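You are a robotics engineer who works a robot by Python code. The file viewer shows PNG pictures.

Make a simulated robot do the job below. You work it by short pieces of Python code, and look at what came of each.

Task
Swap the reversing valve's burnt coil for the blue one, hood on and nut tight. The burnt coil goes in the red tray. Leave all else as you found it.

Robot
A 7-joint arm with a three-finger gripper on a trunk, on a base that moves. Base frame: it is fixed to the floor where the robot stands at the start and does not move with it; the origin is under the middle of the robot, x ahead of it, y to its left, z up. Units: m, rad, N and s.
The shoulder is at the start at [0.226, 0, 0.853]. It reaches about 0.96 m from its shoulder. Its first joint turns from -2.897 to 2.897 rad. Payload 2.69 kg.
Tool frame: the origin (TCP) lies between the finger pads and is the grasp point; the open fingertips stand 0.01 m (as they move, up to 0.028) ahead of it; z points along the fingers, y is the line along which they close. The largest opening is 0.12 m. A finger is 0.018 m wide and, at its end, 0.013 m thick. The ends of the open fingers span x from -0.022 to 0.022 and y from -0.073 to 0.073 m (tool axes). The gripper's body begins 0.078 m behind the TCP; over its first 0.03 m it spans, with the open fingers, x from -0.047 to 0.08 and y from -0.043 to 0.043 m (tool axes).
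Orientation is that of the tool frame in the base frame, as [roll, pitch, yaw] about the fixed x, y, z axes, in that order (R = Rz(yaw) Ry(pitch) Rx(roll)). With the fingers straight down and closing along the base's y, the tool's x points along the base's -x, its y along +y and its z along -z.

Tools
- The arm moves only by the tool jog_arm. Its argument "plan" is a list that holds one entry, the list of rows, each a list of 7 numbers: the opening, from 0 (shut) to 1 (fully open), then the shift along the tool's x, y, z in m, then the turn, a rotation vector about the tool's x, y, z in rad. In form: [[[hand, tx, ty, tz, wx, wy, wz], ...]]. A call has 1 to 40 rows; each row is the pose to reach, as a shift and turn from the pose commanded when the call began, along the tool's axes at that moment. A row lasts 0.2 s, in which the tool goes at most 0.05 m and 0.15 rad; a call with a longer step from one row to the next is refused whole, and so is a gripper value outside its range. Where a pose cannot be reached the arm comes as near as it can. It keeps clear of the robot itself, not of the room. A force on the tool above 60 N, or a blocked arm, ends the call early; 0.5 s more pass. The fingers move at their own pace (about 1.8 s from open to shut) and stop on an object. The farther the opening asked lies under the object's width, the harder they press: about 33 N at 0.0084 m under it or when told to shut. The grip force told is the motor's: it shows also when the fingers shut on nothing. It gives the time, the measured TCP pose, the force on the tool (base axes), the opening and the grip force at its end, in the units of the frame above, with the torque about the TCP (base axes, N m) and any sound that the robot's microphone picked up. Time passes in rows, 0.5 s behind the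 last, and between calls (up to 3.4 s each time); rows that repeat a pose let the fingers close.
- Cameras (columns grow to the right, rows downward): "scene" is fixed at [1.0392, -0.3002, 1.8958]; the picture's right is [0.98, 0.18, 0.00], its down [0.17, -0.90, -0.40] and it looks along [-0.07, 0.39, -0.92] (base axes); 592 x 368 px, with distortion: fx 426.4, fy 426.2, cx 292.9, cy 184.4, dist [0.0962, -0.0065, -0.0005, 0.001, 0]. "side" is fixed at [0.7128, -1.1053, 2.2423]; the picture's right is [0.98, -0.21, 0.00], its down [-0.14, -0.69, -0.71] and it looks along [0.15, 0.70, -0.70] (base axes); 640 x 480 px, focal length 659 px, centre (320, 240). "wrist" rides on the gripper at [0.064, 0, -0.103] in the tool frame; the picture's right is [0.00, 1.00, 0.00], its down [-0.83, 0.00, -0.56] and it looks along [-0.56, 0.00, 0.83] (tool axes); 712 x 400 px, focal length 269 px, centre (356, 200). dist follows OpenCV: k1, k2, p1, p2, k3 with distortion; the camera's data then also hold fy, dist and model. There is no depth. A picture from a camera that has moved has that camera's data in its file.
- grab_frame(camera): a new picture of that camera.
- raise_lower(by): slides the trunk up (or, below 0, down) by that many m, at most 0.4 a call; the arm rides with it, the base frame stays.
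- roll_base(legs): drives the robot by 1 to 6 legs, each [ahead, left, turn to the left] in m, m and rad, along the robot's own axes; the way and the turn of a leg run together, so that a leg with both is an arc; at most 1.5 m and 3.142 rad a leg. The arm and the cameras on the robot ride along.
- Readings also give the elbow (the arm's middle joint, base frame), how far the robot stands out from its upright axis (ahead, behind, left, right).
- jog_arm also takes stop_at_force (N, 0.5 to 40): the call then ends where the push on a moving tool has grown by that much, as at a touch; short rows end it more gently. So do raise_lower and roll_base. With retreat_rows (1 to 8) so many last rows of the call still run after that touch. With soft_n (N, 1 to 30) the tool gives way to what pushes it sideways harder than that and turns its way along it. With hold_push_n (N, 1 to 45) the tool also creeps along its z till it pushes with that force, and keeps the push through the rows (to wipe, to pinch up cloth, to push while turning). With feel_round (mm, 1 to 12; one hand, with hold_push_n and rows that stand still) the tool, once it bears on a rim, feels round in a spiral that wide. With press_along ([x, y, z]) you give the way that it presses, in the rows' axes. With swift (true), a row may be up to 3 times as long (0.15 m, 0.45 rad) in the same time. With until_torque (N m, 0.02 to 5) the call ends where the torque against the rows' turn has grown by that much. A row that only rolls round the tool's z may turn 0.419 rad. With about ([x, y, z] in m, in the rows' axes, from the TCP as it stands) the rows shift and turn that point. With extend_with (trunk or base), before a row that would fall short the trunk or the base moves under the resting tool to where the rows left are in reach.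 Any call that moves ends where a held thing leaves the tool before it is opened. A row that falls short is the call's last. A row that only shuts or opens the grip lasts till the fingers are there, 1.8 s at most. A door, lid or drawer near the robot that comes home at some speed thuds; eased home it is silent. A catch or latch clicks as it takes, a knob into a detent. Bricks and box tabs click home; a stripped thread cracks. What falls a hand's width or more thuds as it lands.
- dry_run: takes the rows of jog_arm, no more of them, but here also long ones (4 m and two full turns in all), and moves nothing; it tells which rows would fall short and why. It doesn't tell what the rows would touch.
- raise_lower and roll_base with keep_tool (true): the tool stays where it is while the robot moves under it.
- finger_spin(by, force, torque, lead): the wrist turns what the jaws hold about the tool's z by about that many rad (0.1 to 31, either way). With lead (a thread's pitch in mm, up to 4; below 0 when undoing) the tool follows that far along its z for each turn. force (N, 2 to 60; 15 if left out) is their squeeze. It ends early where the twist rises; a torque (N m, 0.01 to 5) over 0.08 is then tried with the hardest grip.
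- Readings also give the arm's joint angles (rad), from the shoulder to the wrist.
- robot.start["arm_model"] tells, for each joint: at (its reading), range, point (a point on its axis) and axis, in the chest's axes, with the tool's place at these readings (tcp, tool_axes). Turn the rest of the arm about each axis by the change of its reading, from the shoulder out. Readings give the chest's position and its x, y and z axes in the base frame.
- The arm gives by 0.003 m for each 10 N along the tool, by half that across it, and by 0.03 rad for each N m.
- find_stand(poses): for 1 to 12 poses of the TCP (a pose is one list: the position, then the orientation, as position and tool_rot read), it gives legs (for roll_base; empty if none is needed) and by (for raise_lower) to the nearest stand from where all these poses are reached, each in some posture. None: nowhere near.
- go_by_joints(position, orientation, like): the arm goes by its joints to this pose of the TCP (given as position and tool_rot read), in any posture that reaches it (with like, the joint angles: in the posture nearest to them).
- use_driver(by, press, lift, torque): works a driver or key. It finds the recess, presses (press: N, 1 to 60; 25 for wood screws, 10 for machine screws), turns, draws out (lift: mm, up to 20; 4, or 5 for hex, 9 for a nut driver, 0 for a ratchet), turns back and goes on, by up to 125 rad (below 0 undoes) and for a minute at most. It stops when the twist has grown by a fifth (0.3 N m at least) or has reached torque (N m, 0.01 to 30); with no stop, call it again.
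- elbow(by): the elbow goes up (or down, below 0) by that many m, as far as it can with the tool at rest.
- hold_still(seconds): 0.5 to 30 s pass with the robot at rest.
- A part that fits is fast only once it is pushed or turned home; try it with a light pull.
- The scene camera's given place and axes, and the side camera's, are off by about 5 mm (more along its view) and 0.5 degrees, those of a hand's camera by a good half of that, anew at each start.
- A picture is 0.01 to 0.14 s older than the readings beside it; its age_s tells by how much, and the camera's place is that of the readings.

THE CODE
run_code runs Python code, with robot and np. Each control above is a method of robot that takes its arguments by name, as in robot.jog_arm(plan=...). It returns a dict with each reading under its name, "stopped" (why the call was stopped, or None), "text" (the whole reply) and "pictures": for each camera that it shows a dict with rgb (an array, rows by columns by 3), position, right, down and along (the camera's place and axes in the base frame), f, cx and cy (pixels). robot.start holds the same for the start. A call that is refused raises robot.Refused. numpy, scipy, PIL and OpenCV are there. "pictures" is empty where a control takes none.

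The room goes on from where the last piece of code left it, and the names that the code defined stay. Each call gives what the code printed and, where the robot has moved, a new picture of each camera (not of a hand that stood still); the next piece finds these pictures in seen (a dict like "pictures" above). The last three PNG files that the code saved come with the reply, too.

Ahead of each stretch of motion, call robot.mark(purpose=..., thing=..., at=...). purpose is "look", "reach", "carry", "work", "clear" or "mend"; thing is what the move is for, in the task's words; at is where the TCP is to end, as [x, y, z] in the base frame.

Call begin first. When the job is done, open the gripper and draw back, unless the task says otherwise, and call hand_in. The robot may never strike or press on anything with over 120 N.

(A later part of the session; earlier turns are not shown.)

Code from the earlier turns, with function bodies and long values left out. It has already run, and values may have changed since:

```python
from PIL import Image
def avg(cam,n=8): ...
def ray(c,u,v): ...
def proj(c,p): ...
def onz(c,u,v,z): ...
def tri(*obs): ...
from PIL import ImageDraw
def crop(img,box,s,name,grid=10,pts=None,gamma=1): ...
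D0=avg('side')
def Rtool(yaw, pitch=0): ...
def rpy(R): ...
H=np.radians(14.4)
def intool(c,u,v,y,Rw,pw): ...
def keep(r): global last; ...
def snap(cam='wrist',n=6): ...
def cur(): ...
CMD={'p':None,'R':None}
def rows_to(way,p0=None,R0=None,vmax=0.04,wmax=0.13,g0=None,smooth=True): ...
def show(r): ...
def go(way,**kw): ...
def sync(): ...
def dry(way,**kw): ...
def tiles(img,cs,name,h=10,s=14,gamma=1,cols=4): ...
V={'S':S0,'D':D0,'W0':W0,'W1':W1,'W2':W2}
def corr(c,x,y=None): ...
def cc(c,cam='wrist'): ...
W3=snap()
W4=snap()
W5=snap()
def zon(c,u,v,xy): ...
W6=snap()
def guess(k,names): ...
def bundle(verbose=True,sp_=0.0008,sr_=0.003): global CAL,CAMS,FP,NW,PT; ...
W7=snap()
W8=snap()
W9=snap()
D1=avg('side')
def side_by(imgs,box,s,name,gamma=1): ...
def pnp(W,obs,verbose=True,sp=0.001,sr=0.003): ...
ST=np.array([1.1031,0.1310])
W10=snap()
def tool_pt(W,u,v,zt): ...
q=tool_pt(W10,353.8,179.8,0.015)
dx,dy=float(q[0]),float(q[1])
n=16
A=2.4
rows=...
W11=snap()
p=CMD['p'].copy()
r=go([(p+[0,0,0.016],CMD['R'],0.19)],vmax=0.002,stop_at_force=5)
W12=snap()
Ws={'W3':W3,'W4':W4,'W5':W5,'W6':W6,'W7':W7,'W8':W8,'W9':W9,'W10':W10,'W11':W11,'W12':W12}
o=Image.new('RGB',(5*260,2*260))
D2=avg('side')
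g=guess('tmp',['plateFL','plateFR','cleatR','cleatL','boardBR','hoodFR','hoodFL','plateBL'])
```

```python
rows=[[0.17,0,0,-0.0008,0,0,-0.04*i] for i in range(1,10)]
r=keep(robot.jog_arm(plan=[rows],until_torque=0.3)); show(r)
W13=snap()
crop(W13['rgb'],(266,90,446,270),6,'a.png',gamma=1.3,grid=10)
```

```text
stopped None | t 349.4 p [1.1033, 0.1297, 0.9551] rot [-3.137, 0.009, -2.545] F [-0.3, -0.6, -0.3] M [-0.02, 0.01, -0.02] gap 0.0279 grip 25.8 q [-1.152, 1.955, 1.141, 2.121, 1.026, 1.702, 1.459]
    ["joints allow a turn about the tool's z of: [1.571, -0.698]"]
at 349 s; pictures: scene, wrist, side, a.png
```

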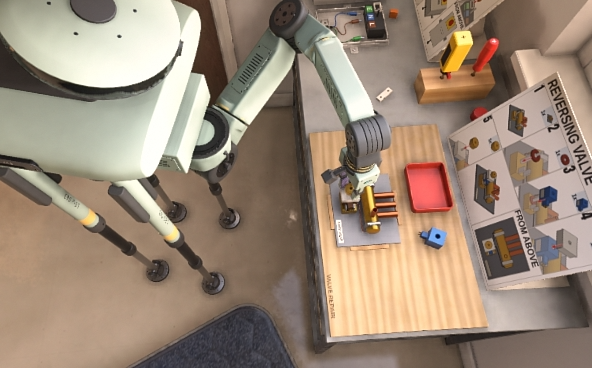

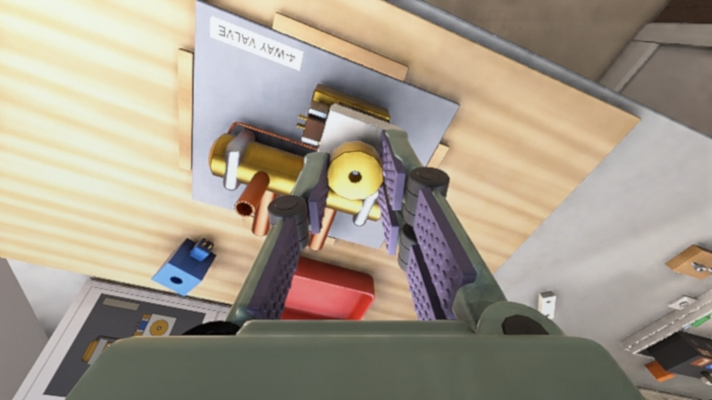

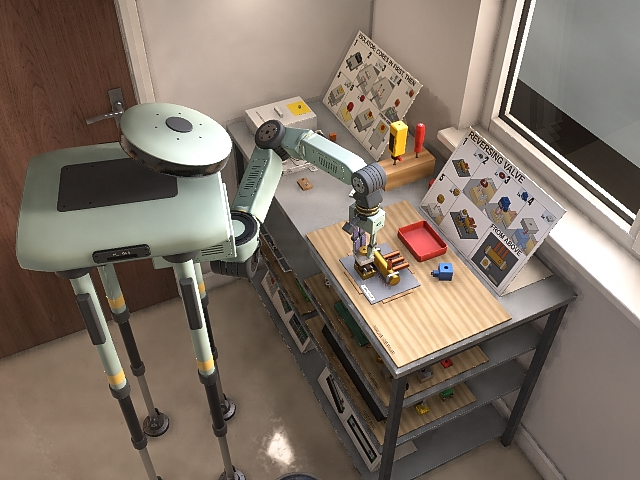

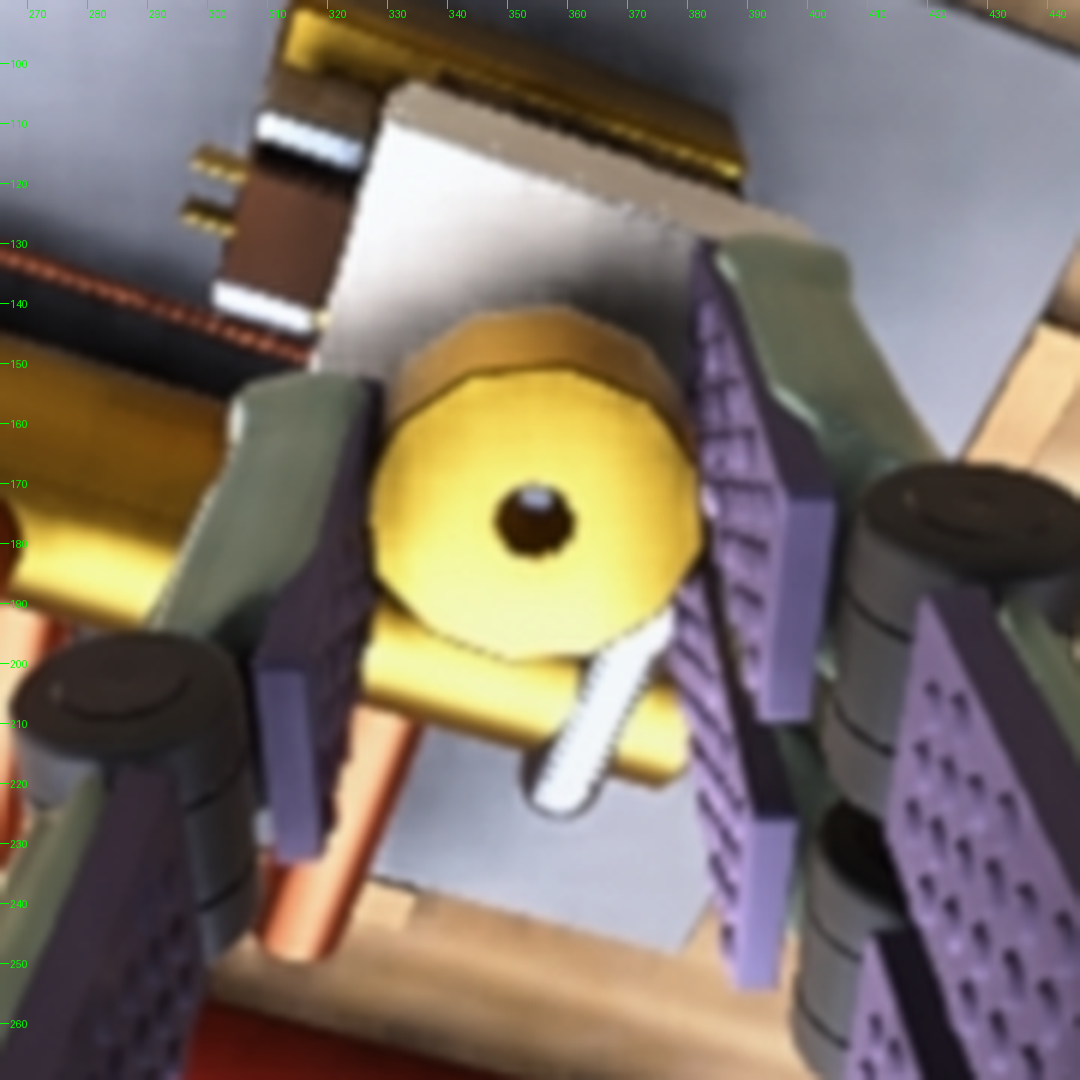

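```python
sync();CMD['g']=0.17
p=CMD['p'].copy()
r=go([(p+[0,0,0.016],CMD['R'],0.17)],vmax=0.002,stop_at_force=5)
W14=snap()
crop(W14['rgb'],(266,90,446,270),6,'a.png',gamma=1.3,grid=10)
```

```text
stopped None | t 351.4 p [1.103, 0.1299, 0.9732] rot [-3.136, 0.009, -2.545] F [-0.6, -0.6, -1.5] M [-0.01, -0.03, -0.02] gap 0.0279 grip 25.2 q [-1.147, 1.972, 1.112, 2.091, 1.0, 1.728, 1.464]
    ["joints allow a turn about the tool's z of: [1.571, -0.524]"]
at 351 s; pictures: scene, wrist, side, a.png
```

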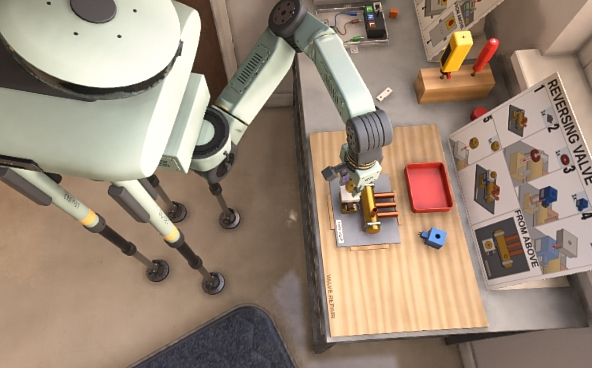

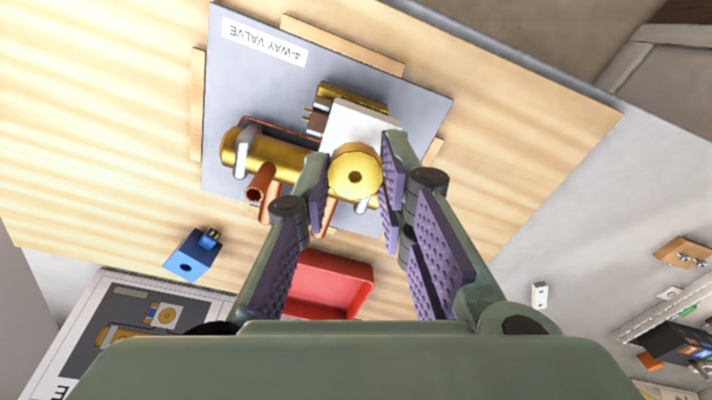

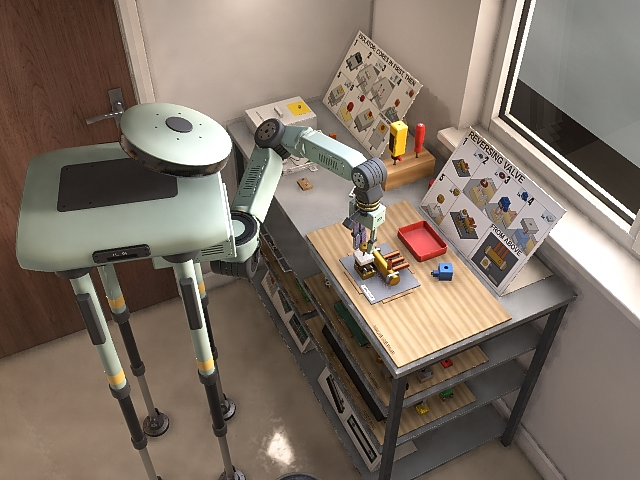

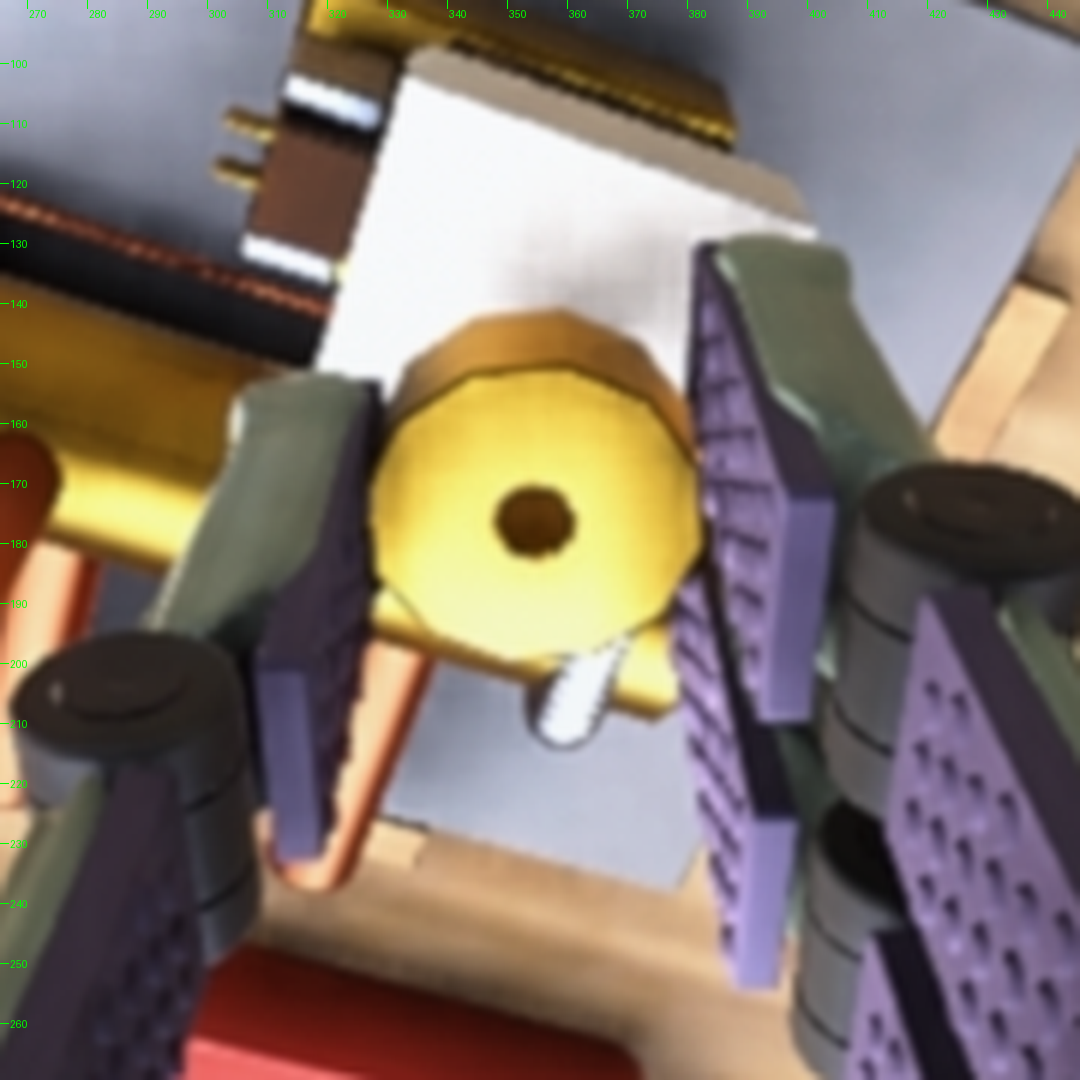

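```python
ex=np.array([np.cos(H),np.sin(H)]);ey=np.array([-np.sin(H),np.cos(H)])
Y9=H+np.pi/2
NP=ST+0.13*ey+0.0*ex
HP=ST+0.135*ey+0.085*ex
print(NP,HP,tool_pt(W14,354.7,176.3,0.0135))
sync()
p=CMD['p'].copy()
way=[(p+[0,0,0.015],CMD['R'],0.17,0.015),([*(ST+0.09*ey),0.985],Rtool(Y9-0.35),0.17),([*NP,0.945],Rtool(Y9),0.17),([*NP,0.892],Rtool(Y9),0.17,0.02)]
dry(way)
robot.mark(purpose='carry',thing='nut',at=[*NP,0.88])
r=go(way)
W15=snap()
```

```text
[1.0708 0.2569] [1.1519 0.2829] [0.001  0.0009 0.0135]
every row is in reach
stopped None | t 354.7 p [1.0721, 0.2586, 0.8907] rot [3.139, 0.0, -1.322] F [0.3, -0.5, 0.2] M [0.0, -0.01, 0.02] gap 0.0279 grip 25.3 q [-1.55, 1.874, 1.251, 2.251, 1.133, 1.616, 0.565]
    ["joints allow a turn about the tool's z of: [2.443, -0.524]"]
at 355 s; pictures: scene, wrist, side
```

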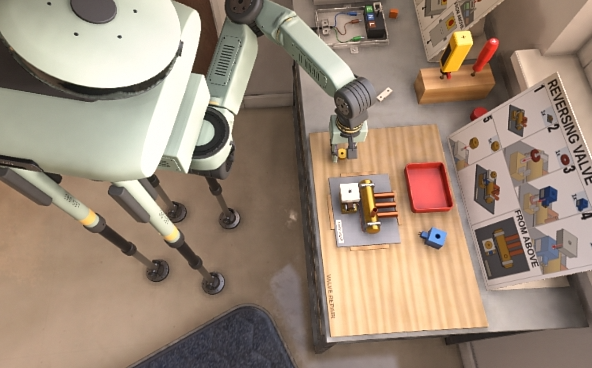

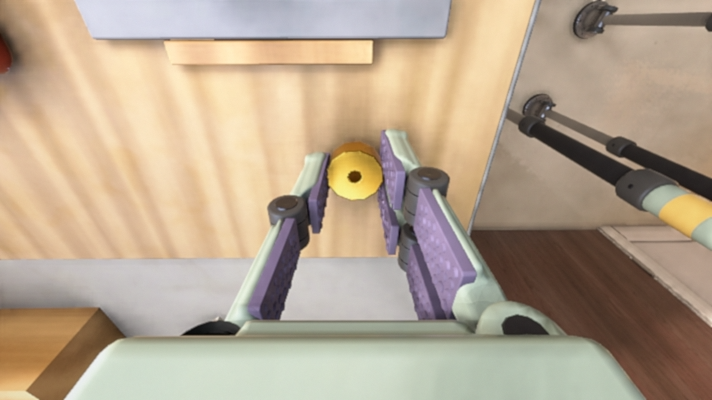

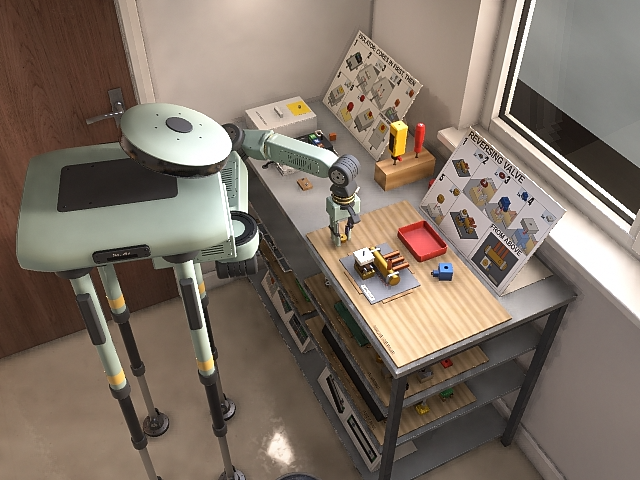

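```python
sync();p=CMD['p'].copy()
r=go([([p[0],p[1],0.872],CMD['R'],0.17)],vmax=0.002,stop_at_force=2.5)
W16=snap();S3=avg('scene',4);D3=avg('side',4)
crop(W16['rgb'],(296,110,416,230),8,'a.png',gamma=1.0,grid=10)
crop(D3['rgb'],(320,215,390,285),14,'b.png')
```

```text
stopped stopped in row 7: the force on the tool changed by as much as was asked; the commanded pose now lies on the row's line, as far along as the tool got | t 356.5 p [1.0709, 0.2575, 0.8824] rot [3.141, 0.0, -1.324] F [-0.3, -0.8, 0.7] M [-0.02, 0.01, 0.01] gap 0.0279 grip 25.9 q [-1.545, 1.868, 1.269, 2.258, 1.15, 1.604, 0.56]
    ["joints allow a turn about the tool's z of: [2.443, -0.524]", "stopped in row 7: the force on the tool changed by as much as was asked; the commanded pose now lies on the row's line, as far along as the tool got"]
at 357 s; pictures: scene, wrist, side, a.png, b.png
```

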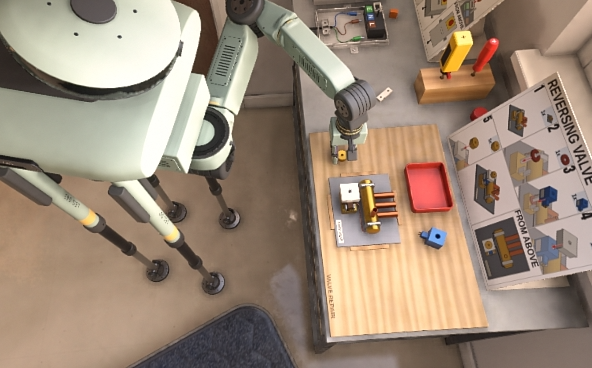

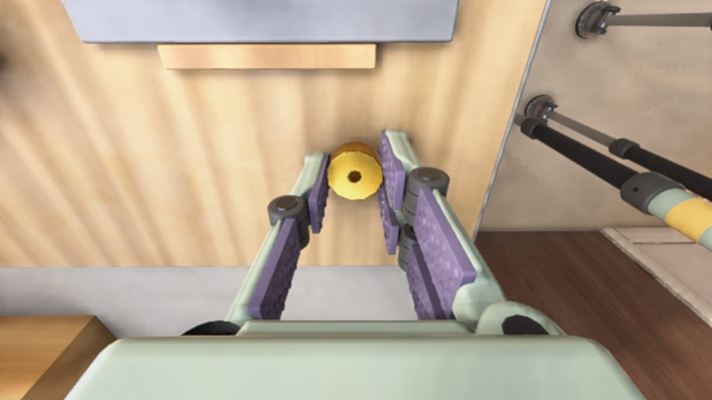

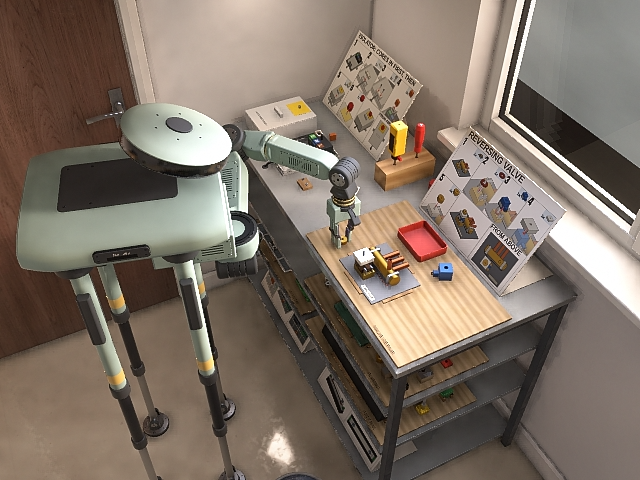

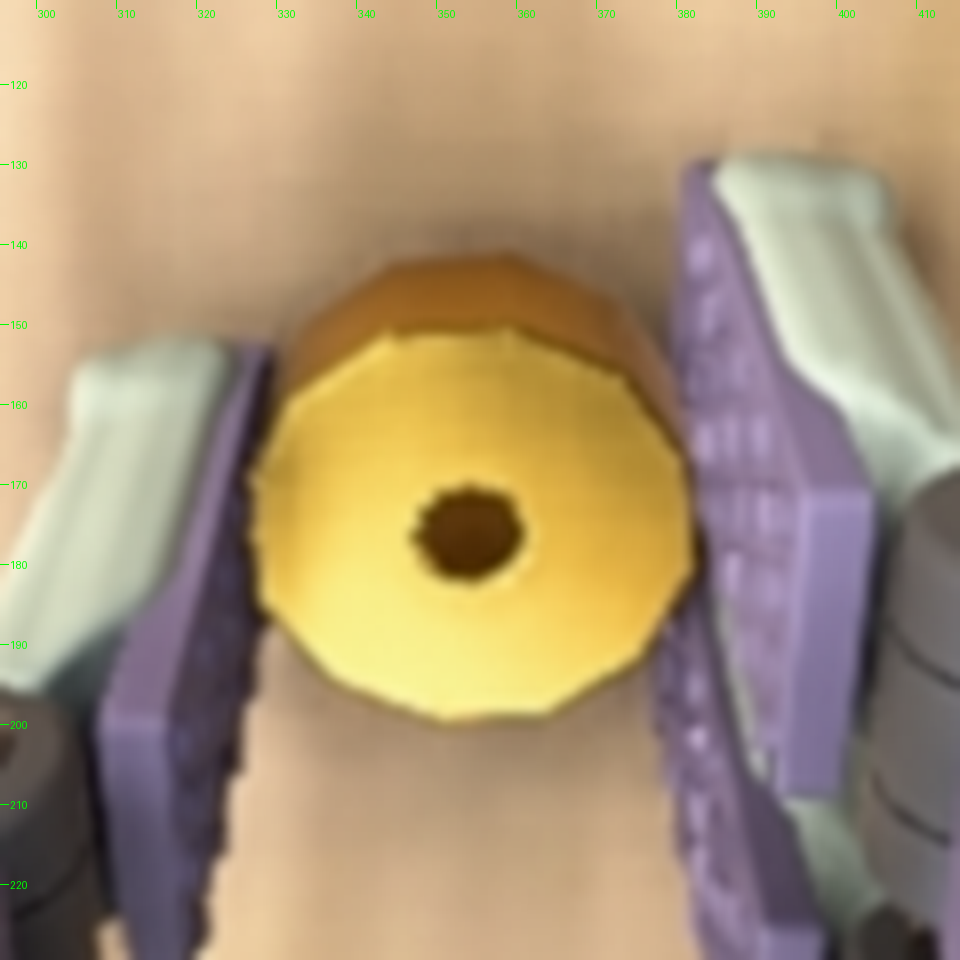

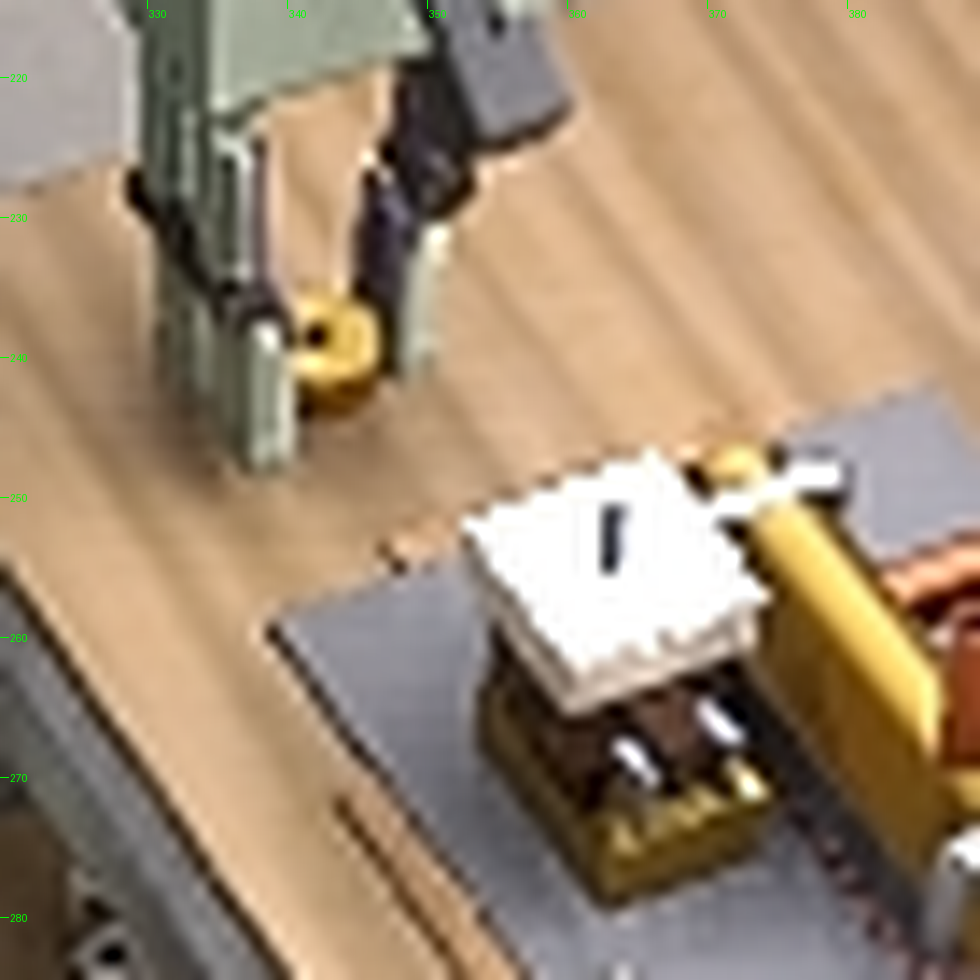

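```python
sync();p=CMD['p'].copy();NUTP=p.copy()
robot.mark(purpose='clear',thing='nut',at=[p[0],p[1],0.93])
r=go([(p,CMD['R'],0.36),(p+[0,0,0.03],CMD['R'],0.36,0.015)])
robot.mark(purpose='reach',thing='hood',at=[*ST,0.935])
r=go([([*(ST+0.1*ey),0.965],Rtool(Y9),0.48),([*(ST+0.04*ey),0.99],Rtool(Y9),0.48),([*ST,0.978],Rtool(Y9),0.48,0.025)])
W17=snap()
crop(W17['rgb'],(266,40,446,220),6,'a.png',gamma=1.3,grid=10)
```

```text
stopped None | t 358.2 p [1.0713, 0.2562, 0.9124] rot [3.141, -0.002, -1.317] F [0.1, -0.6, 0.9] M [-0.03, -0.02, 0.01] gap 0.0433 grip 0.0 q [-1.546, 1.897, 1.203, 2.222, 1.087, 1.648, 0.567]
    ["joints allow a turn about the tool's z of: [2.443, -0.349]"]
stopped None | t 359.7 p [1.106, 0.1305, 0.9775] rot [3.137, 0.002, -1.319] F [1.0, 0.3, 0.1] M [-0.04, 0.0, 0.0] gap 0.0572 grip 0.2 q [-1.157, 2.011, 1.122, 2.066, 0.965, 1.717, 0.265]
    ["joints allow a turn about the tool's z of: [2.793, -0.524]"]
at 360 s; pictures: scene, wrist, side, a.png
```

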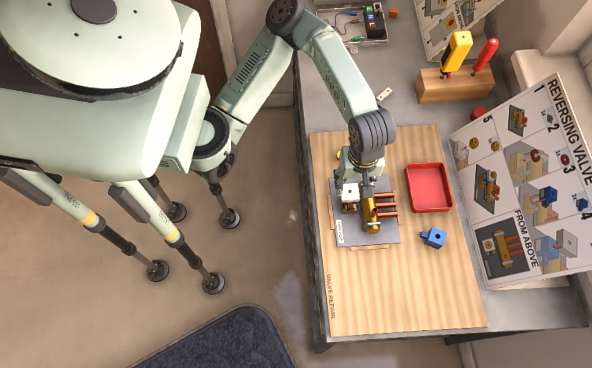

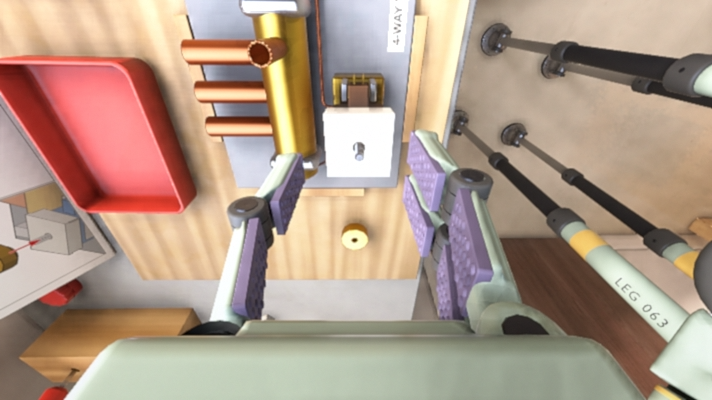

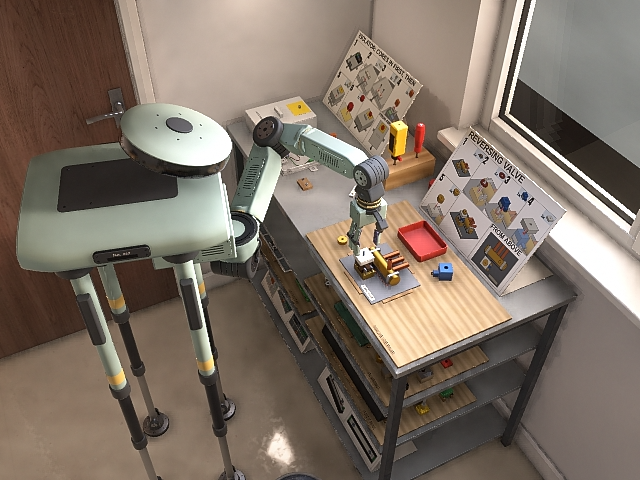

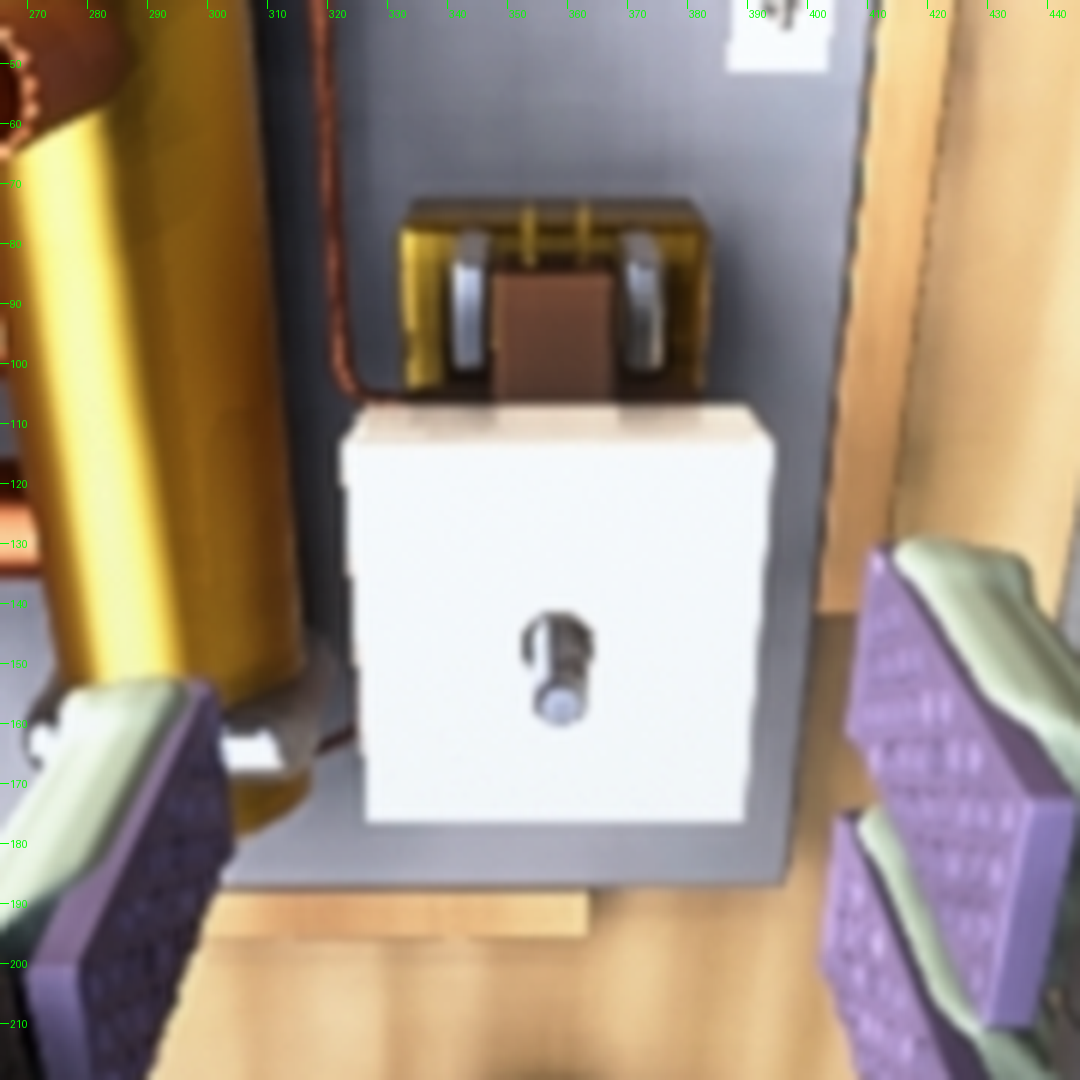

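```python
V['tmp']=W17
g=guess('tmp',['plateFL','plateBL','cleatR','cleatL','pipe','hoodFR','hoodFL','hoodBR','hoodBL','boardFL']);print(g);del V['tmp']
tiles(W17['rgb'],list(g.values())+[(141,279),(386.5,51.3)],'a.png',gamma=1.3)
```

```text
{'plateFL': (np.float64(395.0), np.float64(186.4)), 'plateBL': (np.float64(235.9), np.float64(186.3)), 'cleatR': (np.float64(427.2), np.float64(15.2)), 'cleatL': (np.float64(411.6), np.float64(141.3)), 'pipe': (np.float64(256.5), np.float64(52.1)), 'hoodFR': (np.float64(392.0), np.float64(112.2)), 'hoodFL': (np.float64(387.0), np.float64(175.3)), 'hoodBR': (np.float64(320.0), np.float64(111.8)), 'hoodBL': (np.float64(324.5), np.float64(175.8)), 'boardFL': (np.float64(415.6), np.float64(279.0))}
at 360 s; pictures: a.png
```

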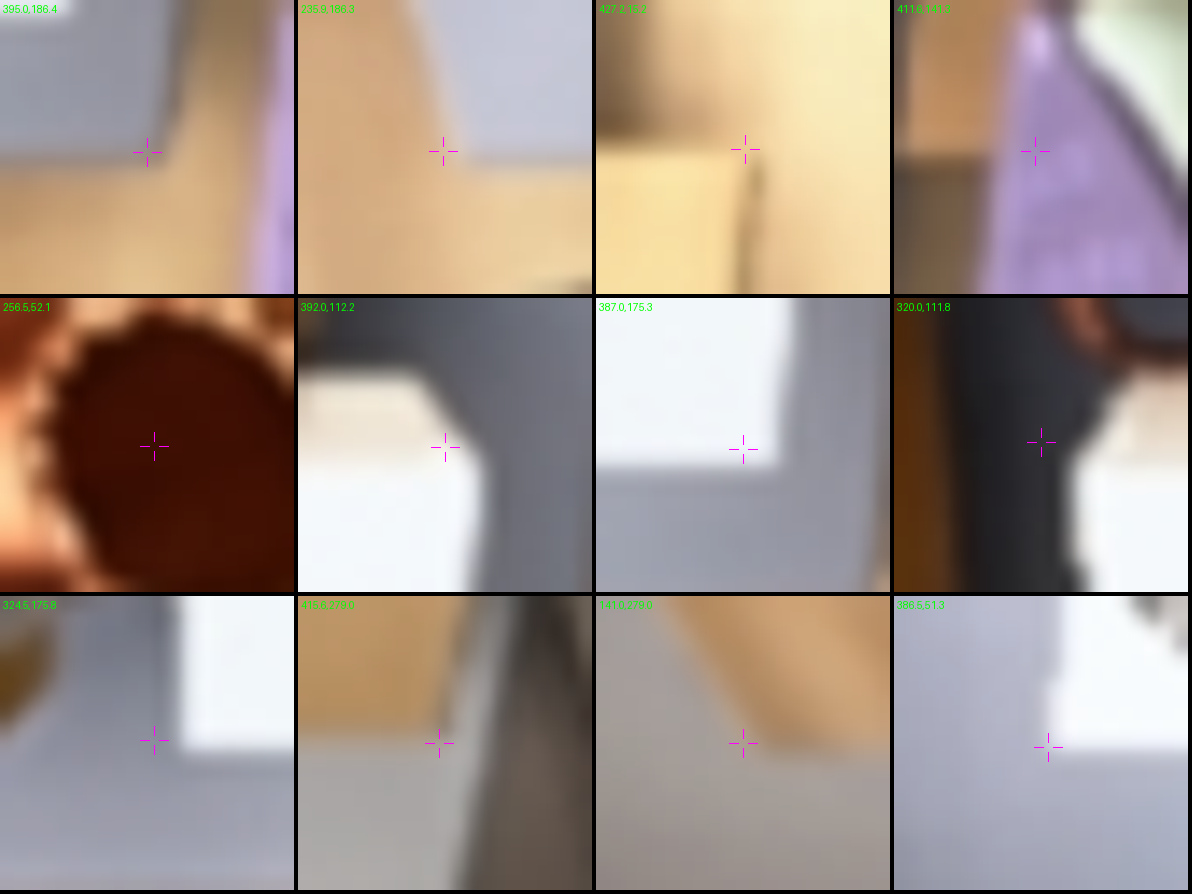

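```python
c17=pnp(W17,{'plateFL':(396.3,187),'plateBL':(237.3,187.2),'pipe':(258.7,53),'cleatR':(427.8,15.2),'boardFL':(416,278.7)})
hc=np.array([onz(c17,*uv,0.9205) for uv in [(394.5,113),(389.4,176.4),(326.5,176.4),(322.3,113)]])
print(hc,hc.mean(0),np.linalg.norm(hc-np.roll(hc,1,0),axis=1))
print('hole',onz(c17,358.4,147.5,0.9205),'tip',onz(c17,358.6,157,0.936),zon(c17,358.6,157,hc.mean(0)[:2]))
e=hc[0]-hc[3]+hc[1]-hc[2];print('yaw',np.degrees(np.arctan2(-e[1],-e[0])))
print('skirt',zon(c17,390,106.7,hc[0,:2]))
PT['label']=onz(c17,386.6,51.4,0.8561);PT['boardBL']=onz(c17,142.3,280,0.85);PT['lcleatF']=onz(c17,363.5,195.5,0.8564)
print(PT['label'],PT['boardBL'])
print('nut',onz(c17,354.5,237.5,0.8675))
def loc(p): 
    d=np.array(p)[:2]-np.array([1.1036,0.1308]); return np.array([d@ex,d@ey,p[2]])
c6=CAMS['W6'];c3=CAMS['W3']
print('plug top corner',[ (lambda t:(loc(t[0]),t[1]))(tri((c3,*a),(c17,*b))) for a,b in [((302.5,139),(367.5,84.7)),((301.3,130),(376,85))]])
print('block',[ (lambda t:(loc(t[0]),t[1]))(tri((c3,*a),(c17,*b))) for a,b in [((303.5,111.7),(383.5,77.5))]])
```

```text
pose corr [ 0.0011 -0.      0.0002 -0.0005  0.0012 -0.0018] tcp [1.1071 0.1305 0.9777] res {'plateFL': array([-0.3, -0.5]), 'plateBL': array([-0.2, -0.4]), 'pipe': array([-0.2,  0. ]), 'cleatR': array([0.3, 0.4]), 'boardFL': array([0.5, 0.2])}
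[[1.0873 0.1041 0.9205]
 [1.0763 0.1466 0.9205]
 [1.1189 0.1575 0.9205]
 [1.1299 0.1151 0.9205]] [1.1031 0.1308 0.9205] [0.044  0.0439 0.044  0.0438]
hole [1.1029 0.1312 0.9205] tip [1.103  0.1309 0.936 ] [1.103  0.1308 0.9362]
yaw 14.508152965465362
skirt [1.0881 0.1048 0.9043]
[1.0944 0.0774 0.8561] [1.3208 0.4085 0.85  ]
nut [1.074  0.2531 0.8675]
plug top corner [(array([-0.0064, -0.0335,  0.8977]), [0.0003, 0.0003]), (array([-0.0121, -0.0335,  0.8978]), [0.0001, 0.0001])]
block [(array([-0.0183, -0.0347,  0.8792]), [0.0004, 0.0004])]
at 360 s; pictures: none, as the robot has not moved
```

```python
SV=np.array([1.1030,0.1308])
CMD.update(p=c17['p'],R=c17['R'],g=0.48)
Y9=np.radians(14.5+90)
r=go([([*SV,0.960],Rtool(Y9),0.48,0.02),([*SV,0.935],Rtool(Y9),0.48,0.013)])
W18=snap()
crop(W18['rgb'],(256,60,456,260),5,'a.png',gamma=1.3,grid=10)
```

```text
stopped None | t 360.8 p [1.1022, 0.1319, 0.935] rot [-3.136, 0.001, -1.308] F [-0.8, -0.4, 0.3] M [-0.02, 0.0, 0.02] gap 0.0572 grip 0.0 q [-1.171, 1.963, 1.189, 2.157, 1.04, 1.642, 0.23]
    ["joints allow a turn about the tool's z of: [2.967, -0.698]"]
at 361 s; pictures: scene, wrist, side, a.png
```

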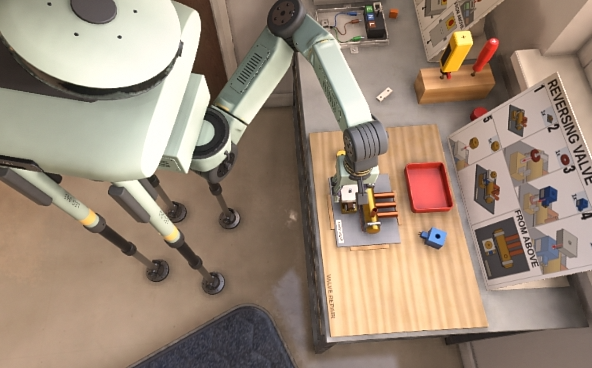

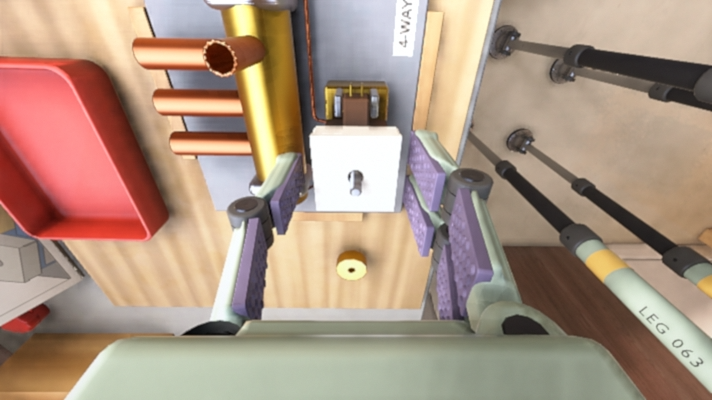

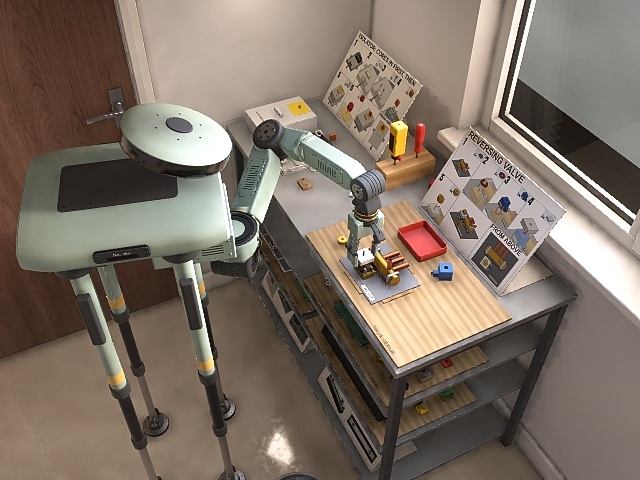

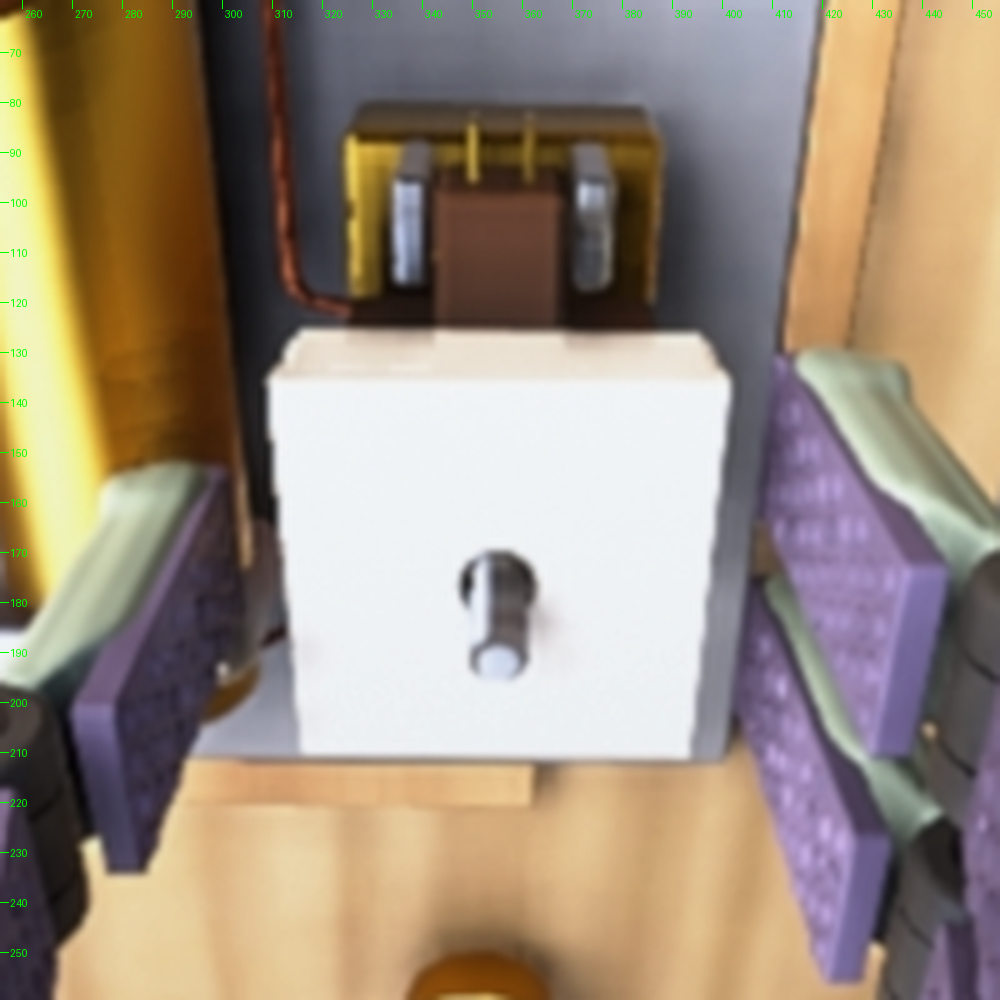

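```python
def rect_tool(W,uvs,size):
    best=None
    for zt in np.arange(-0.02,0.12,0.0001):
        q=np.array([tool_pt(W,*uv,zt) for uv in uvs]) if best is None or True else None
        s=np.linalg.norm(q-np.roll(q,1,0),axis=1).mean()
        if s>=size: break
    e=(q[1]-q[0])+(q[2]-q[3])
    return q.mean(0),np.degrees(np.arctan2(-e[0],e[1])),np.linalg.norm(q-np.roll(q,1,0),axis=1)
print(rect_tool(W18,[(309,134.8),(401.5,135.3),(393.3,211),(315.8,210.3)],0.044))
robot.mark(purpose='work',thing='hood',at=[*SV,0.985])
r=go([(CMD['p'],CMD['R'],0.32)])
W19=snap()
p=CMD['p'].copy()
r=go([(p+[0,0,0.044],CMD['R'],0.32)],vmax=0.005,stop_at_force=8)
W20=snap()
crop(W20['rgb'],(256,40,456,240),5,'a.png',gamma=1.3,grid=10)
```

```text
(array([0.0008, 0.0002, 0.0166]), np.float64(0.29341701340556936), array([0.0441, 0.0439, 0.0443, 0.0438]))
stopped None | t 361.5 p [1.1021, 0.1319, 0.9349] rot [-3.136, 0.001, -1.308] F [0.2, 0.0, -0.2] M [-0.01, 0.0, 0.01] gap 0.0436 grip 16.6 q [-1.173, 1.963, 1.189, 2.157, 1.04, 1.642, 0.23]
    ['mean force: [-0.03, 0.07, -0.26]', "joints allow a turn about the tool's z of: [2.967, -0.698]"]
stopped None | t 363.8 p [1.1005, 0.131, 0.9789] rot [-3.134, 0.002, -1.309] F [-0.1, 0.6, -0.7] M [0.02, 0.0, -0.01] gap 0.0436 grip 17.1 q [-1.173, 2.007, 1.107, 2.084, 0.967, 1.714, 0.251]
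    ["joints allow a turn about the tool's z of: [2.793, -0.349]"]
at 364 s; pictures: scene, wrist, side, a.png
```

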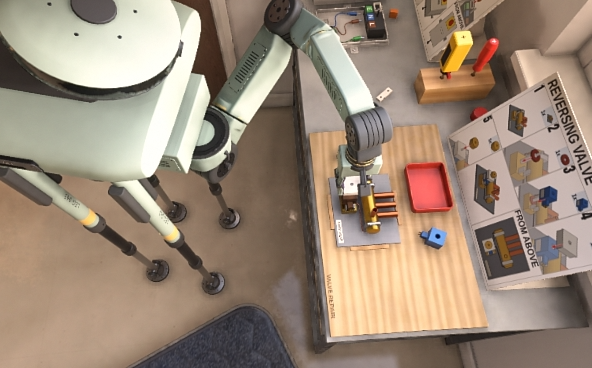

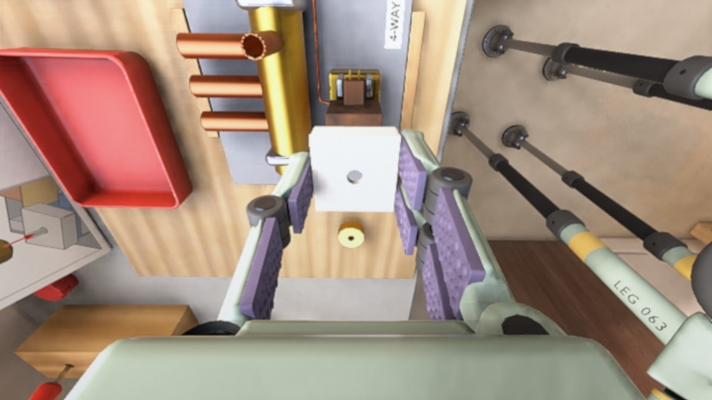

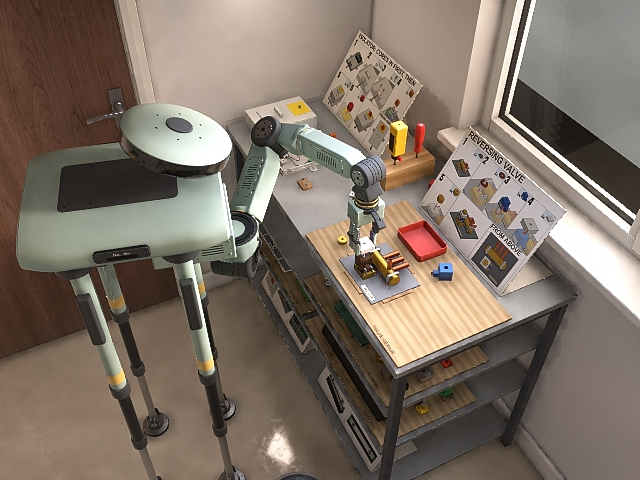

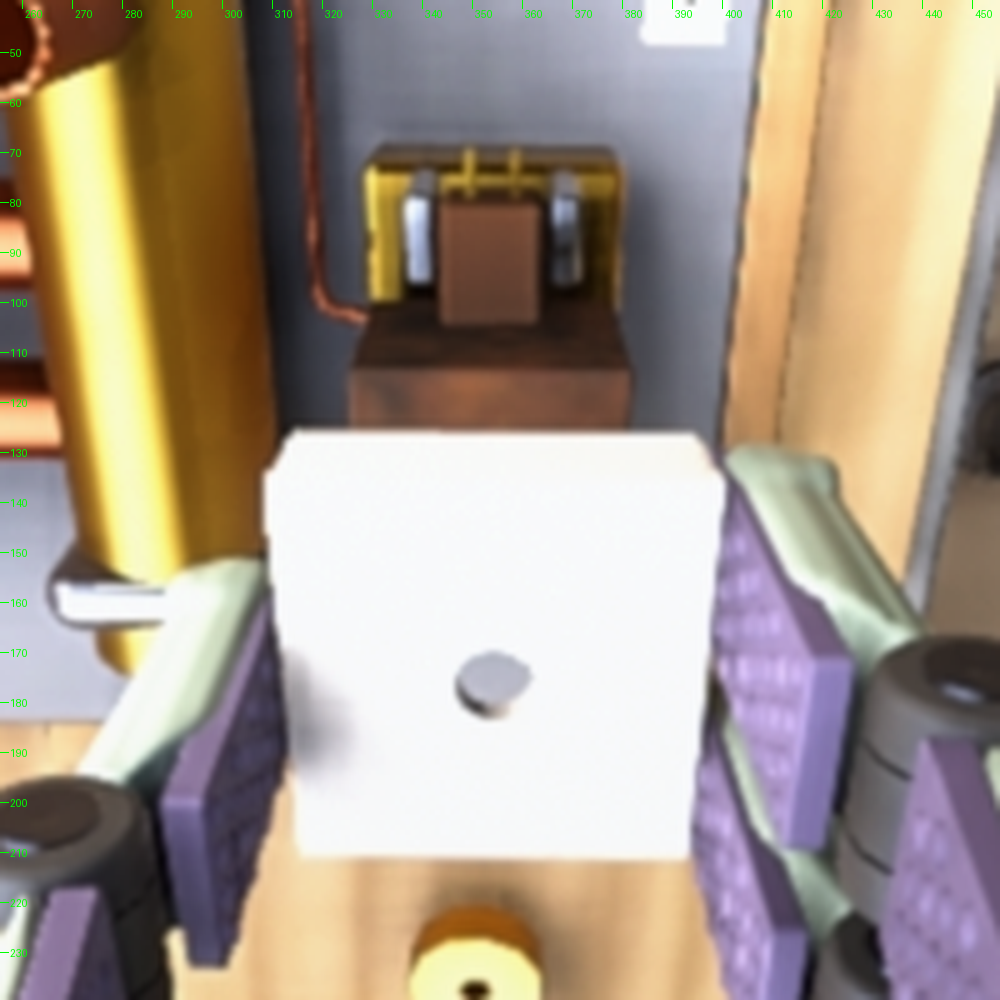

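```python
robot.mark(purpose='carry',thing='hood',at=[*HP,0.881])
sync()
r=go([([*(SV+0.035*ey+0.02*ex),0.985],Rtool(Y9),0.32,0.025),([*(HP-0.03*ey-0.02*ex),0.96],Rtool(Y9),0.32),([*HP,0.925],Rtool(Y9),0.32,0.03),([*HP,0.891],Rtool(Y9),0.32,0.018)])
r=go([([*HP,0.872],Rtool(Y9),0.32)],vmax=0.002,stop_at_force=2.5)
W21=snap()
```

```text
stopped None | t 366.0 p [1.1512, 0.2839, 0.889] rot [3.137, -0.003, -1.319] F [0.3, -0.2, -0.6] M [0.03, 0.0, 0.0] gap 0.0436 grip 17.2 q [-1.372, 1.822, 1.333, 1.983, 1.239, 1.679, 0.663]
    ["joints allow a turn about the tool's z of: [2.269, -1.222]"]
stopped stopped in row 7: the force on the tool changed by as much as was asked; the commanded pose now lies on the row's line, as far along as the tool got | t 367.8 p [1.1523, 0.2831, 0.881] rot [3.137, -0.005, -1.319] F [0.0, -0.2, 0.2] M [0.03, -0.03, -0.04] gap 0.0436 grip 16.5 q [-1.372, 1.812, 1.347, 1.995, 1.251, 1.669, 0.658]
    ["joints allow a turn about the tool's z of: [2.269, -1.396]", "stopped in row 7: the force on the tool changed by as much as was asked; the commanded pose now lies on the row's line, as far along as the tool got"]
at 368 s; pictures: scene, wrist, side
```

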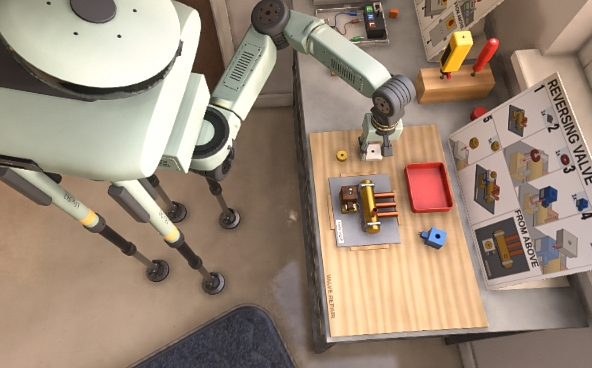

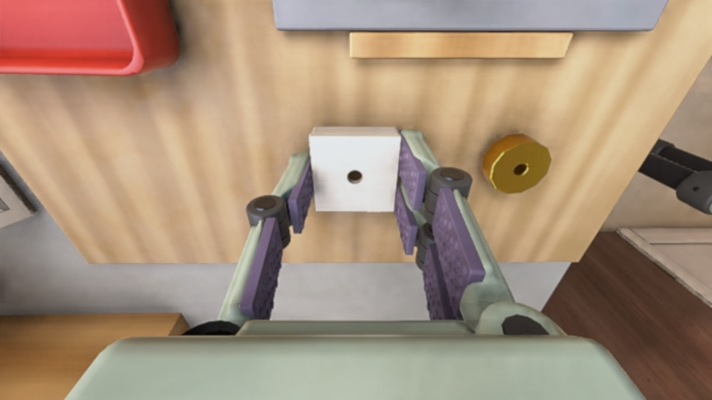

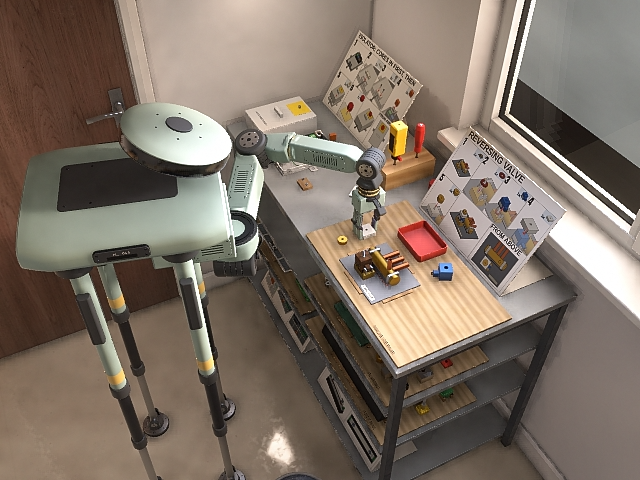

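```python
sync();p=CMD['p'].copy();HOODP=p.copy()
robot.mark(purpose='clear',thing='hood',at=[p[0],p[1],0.915])
r=go([(p,CMD['R'],0.47),(p+[0,0,0.032],CMD['R'],0.47,0.016)])
robot.mark(purpose='reach',thing='burnt coil',at=[*SV,0.928])
r=go([([*(HP-0.03*ey-0.02*ex),0.965],Rtool(Y9),0.42),([*(SV+0.035*ey+0.02*ex),0.988],Rtool(Y9),0.42),([*SV,0.975],Rtool(Y9),0.42,0.025)])
W22=snap()
crop(W22['rgb'],(266,40,446,220),6,'a.png',gamma=0.9,grid=10)
V['tmp']=W22
g=guess('tmp',['plateFL','plateBL','cleatR','pipe','boardFL','boardBL','label','lcleatF']);print(g);del V['tmp']
tiles(W22['rgb'],list(g.values()),'b.png',gamma=1.3)
```

```text
stopped None | t 369.3 p [1.151, 0.2828, 0.9121] rot [3.137, -0.005, -1.319] F [-0.1, -0.2, 0.2] M [-0.02, 0.02, 0.02] gap 0.056 grip 0.1 q [-1.368, 1.85, 1.292, 1.957, 1.197, 1.71, 0.668]
    ["joints allow a turn about the tool's z of: [2.269, -1.047]"]
stopped None | t 371.1 p [1.1014, 0.1297, 0.9742] rot [-3.139, 0.002, -1.318] F [-1.3, 0.8, 0.4] M [-0.01, 0.02, -0.02] gap 0.0501 grip 0.0 q [-1.159, 1.995, 1.117, 2.093, 0.977, 1.716, 0.246]
    ["joints allow a turn about the tool's z of: [2.793, -0.524]"]
{'plateFL': (np.float64(391.9), np.float64(187.5)), 'plateBL': (np.float64(231.1), np.float64(187.4)), 'cleatR': (np.float64(423.2), np.float64(13.8)), 'pipe': (np.float64(246.7), np.float64(51.1)), 'boardFL': (np.float64(413.6), np.float64(280.8)), 'boardBL': (np.float64(137.0), np.float64(280.8)), 'label': (np.float64(381.2), np.float64(50.2)), 'lcleatF': (np.float64(359.1), np.float64(196.5))}
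at 371 s; pictures: scene, wrist, side, a.png, b.png
```

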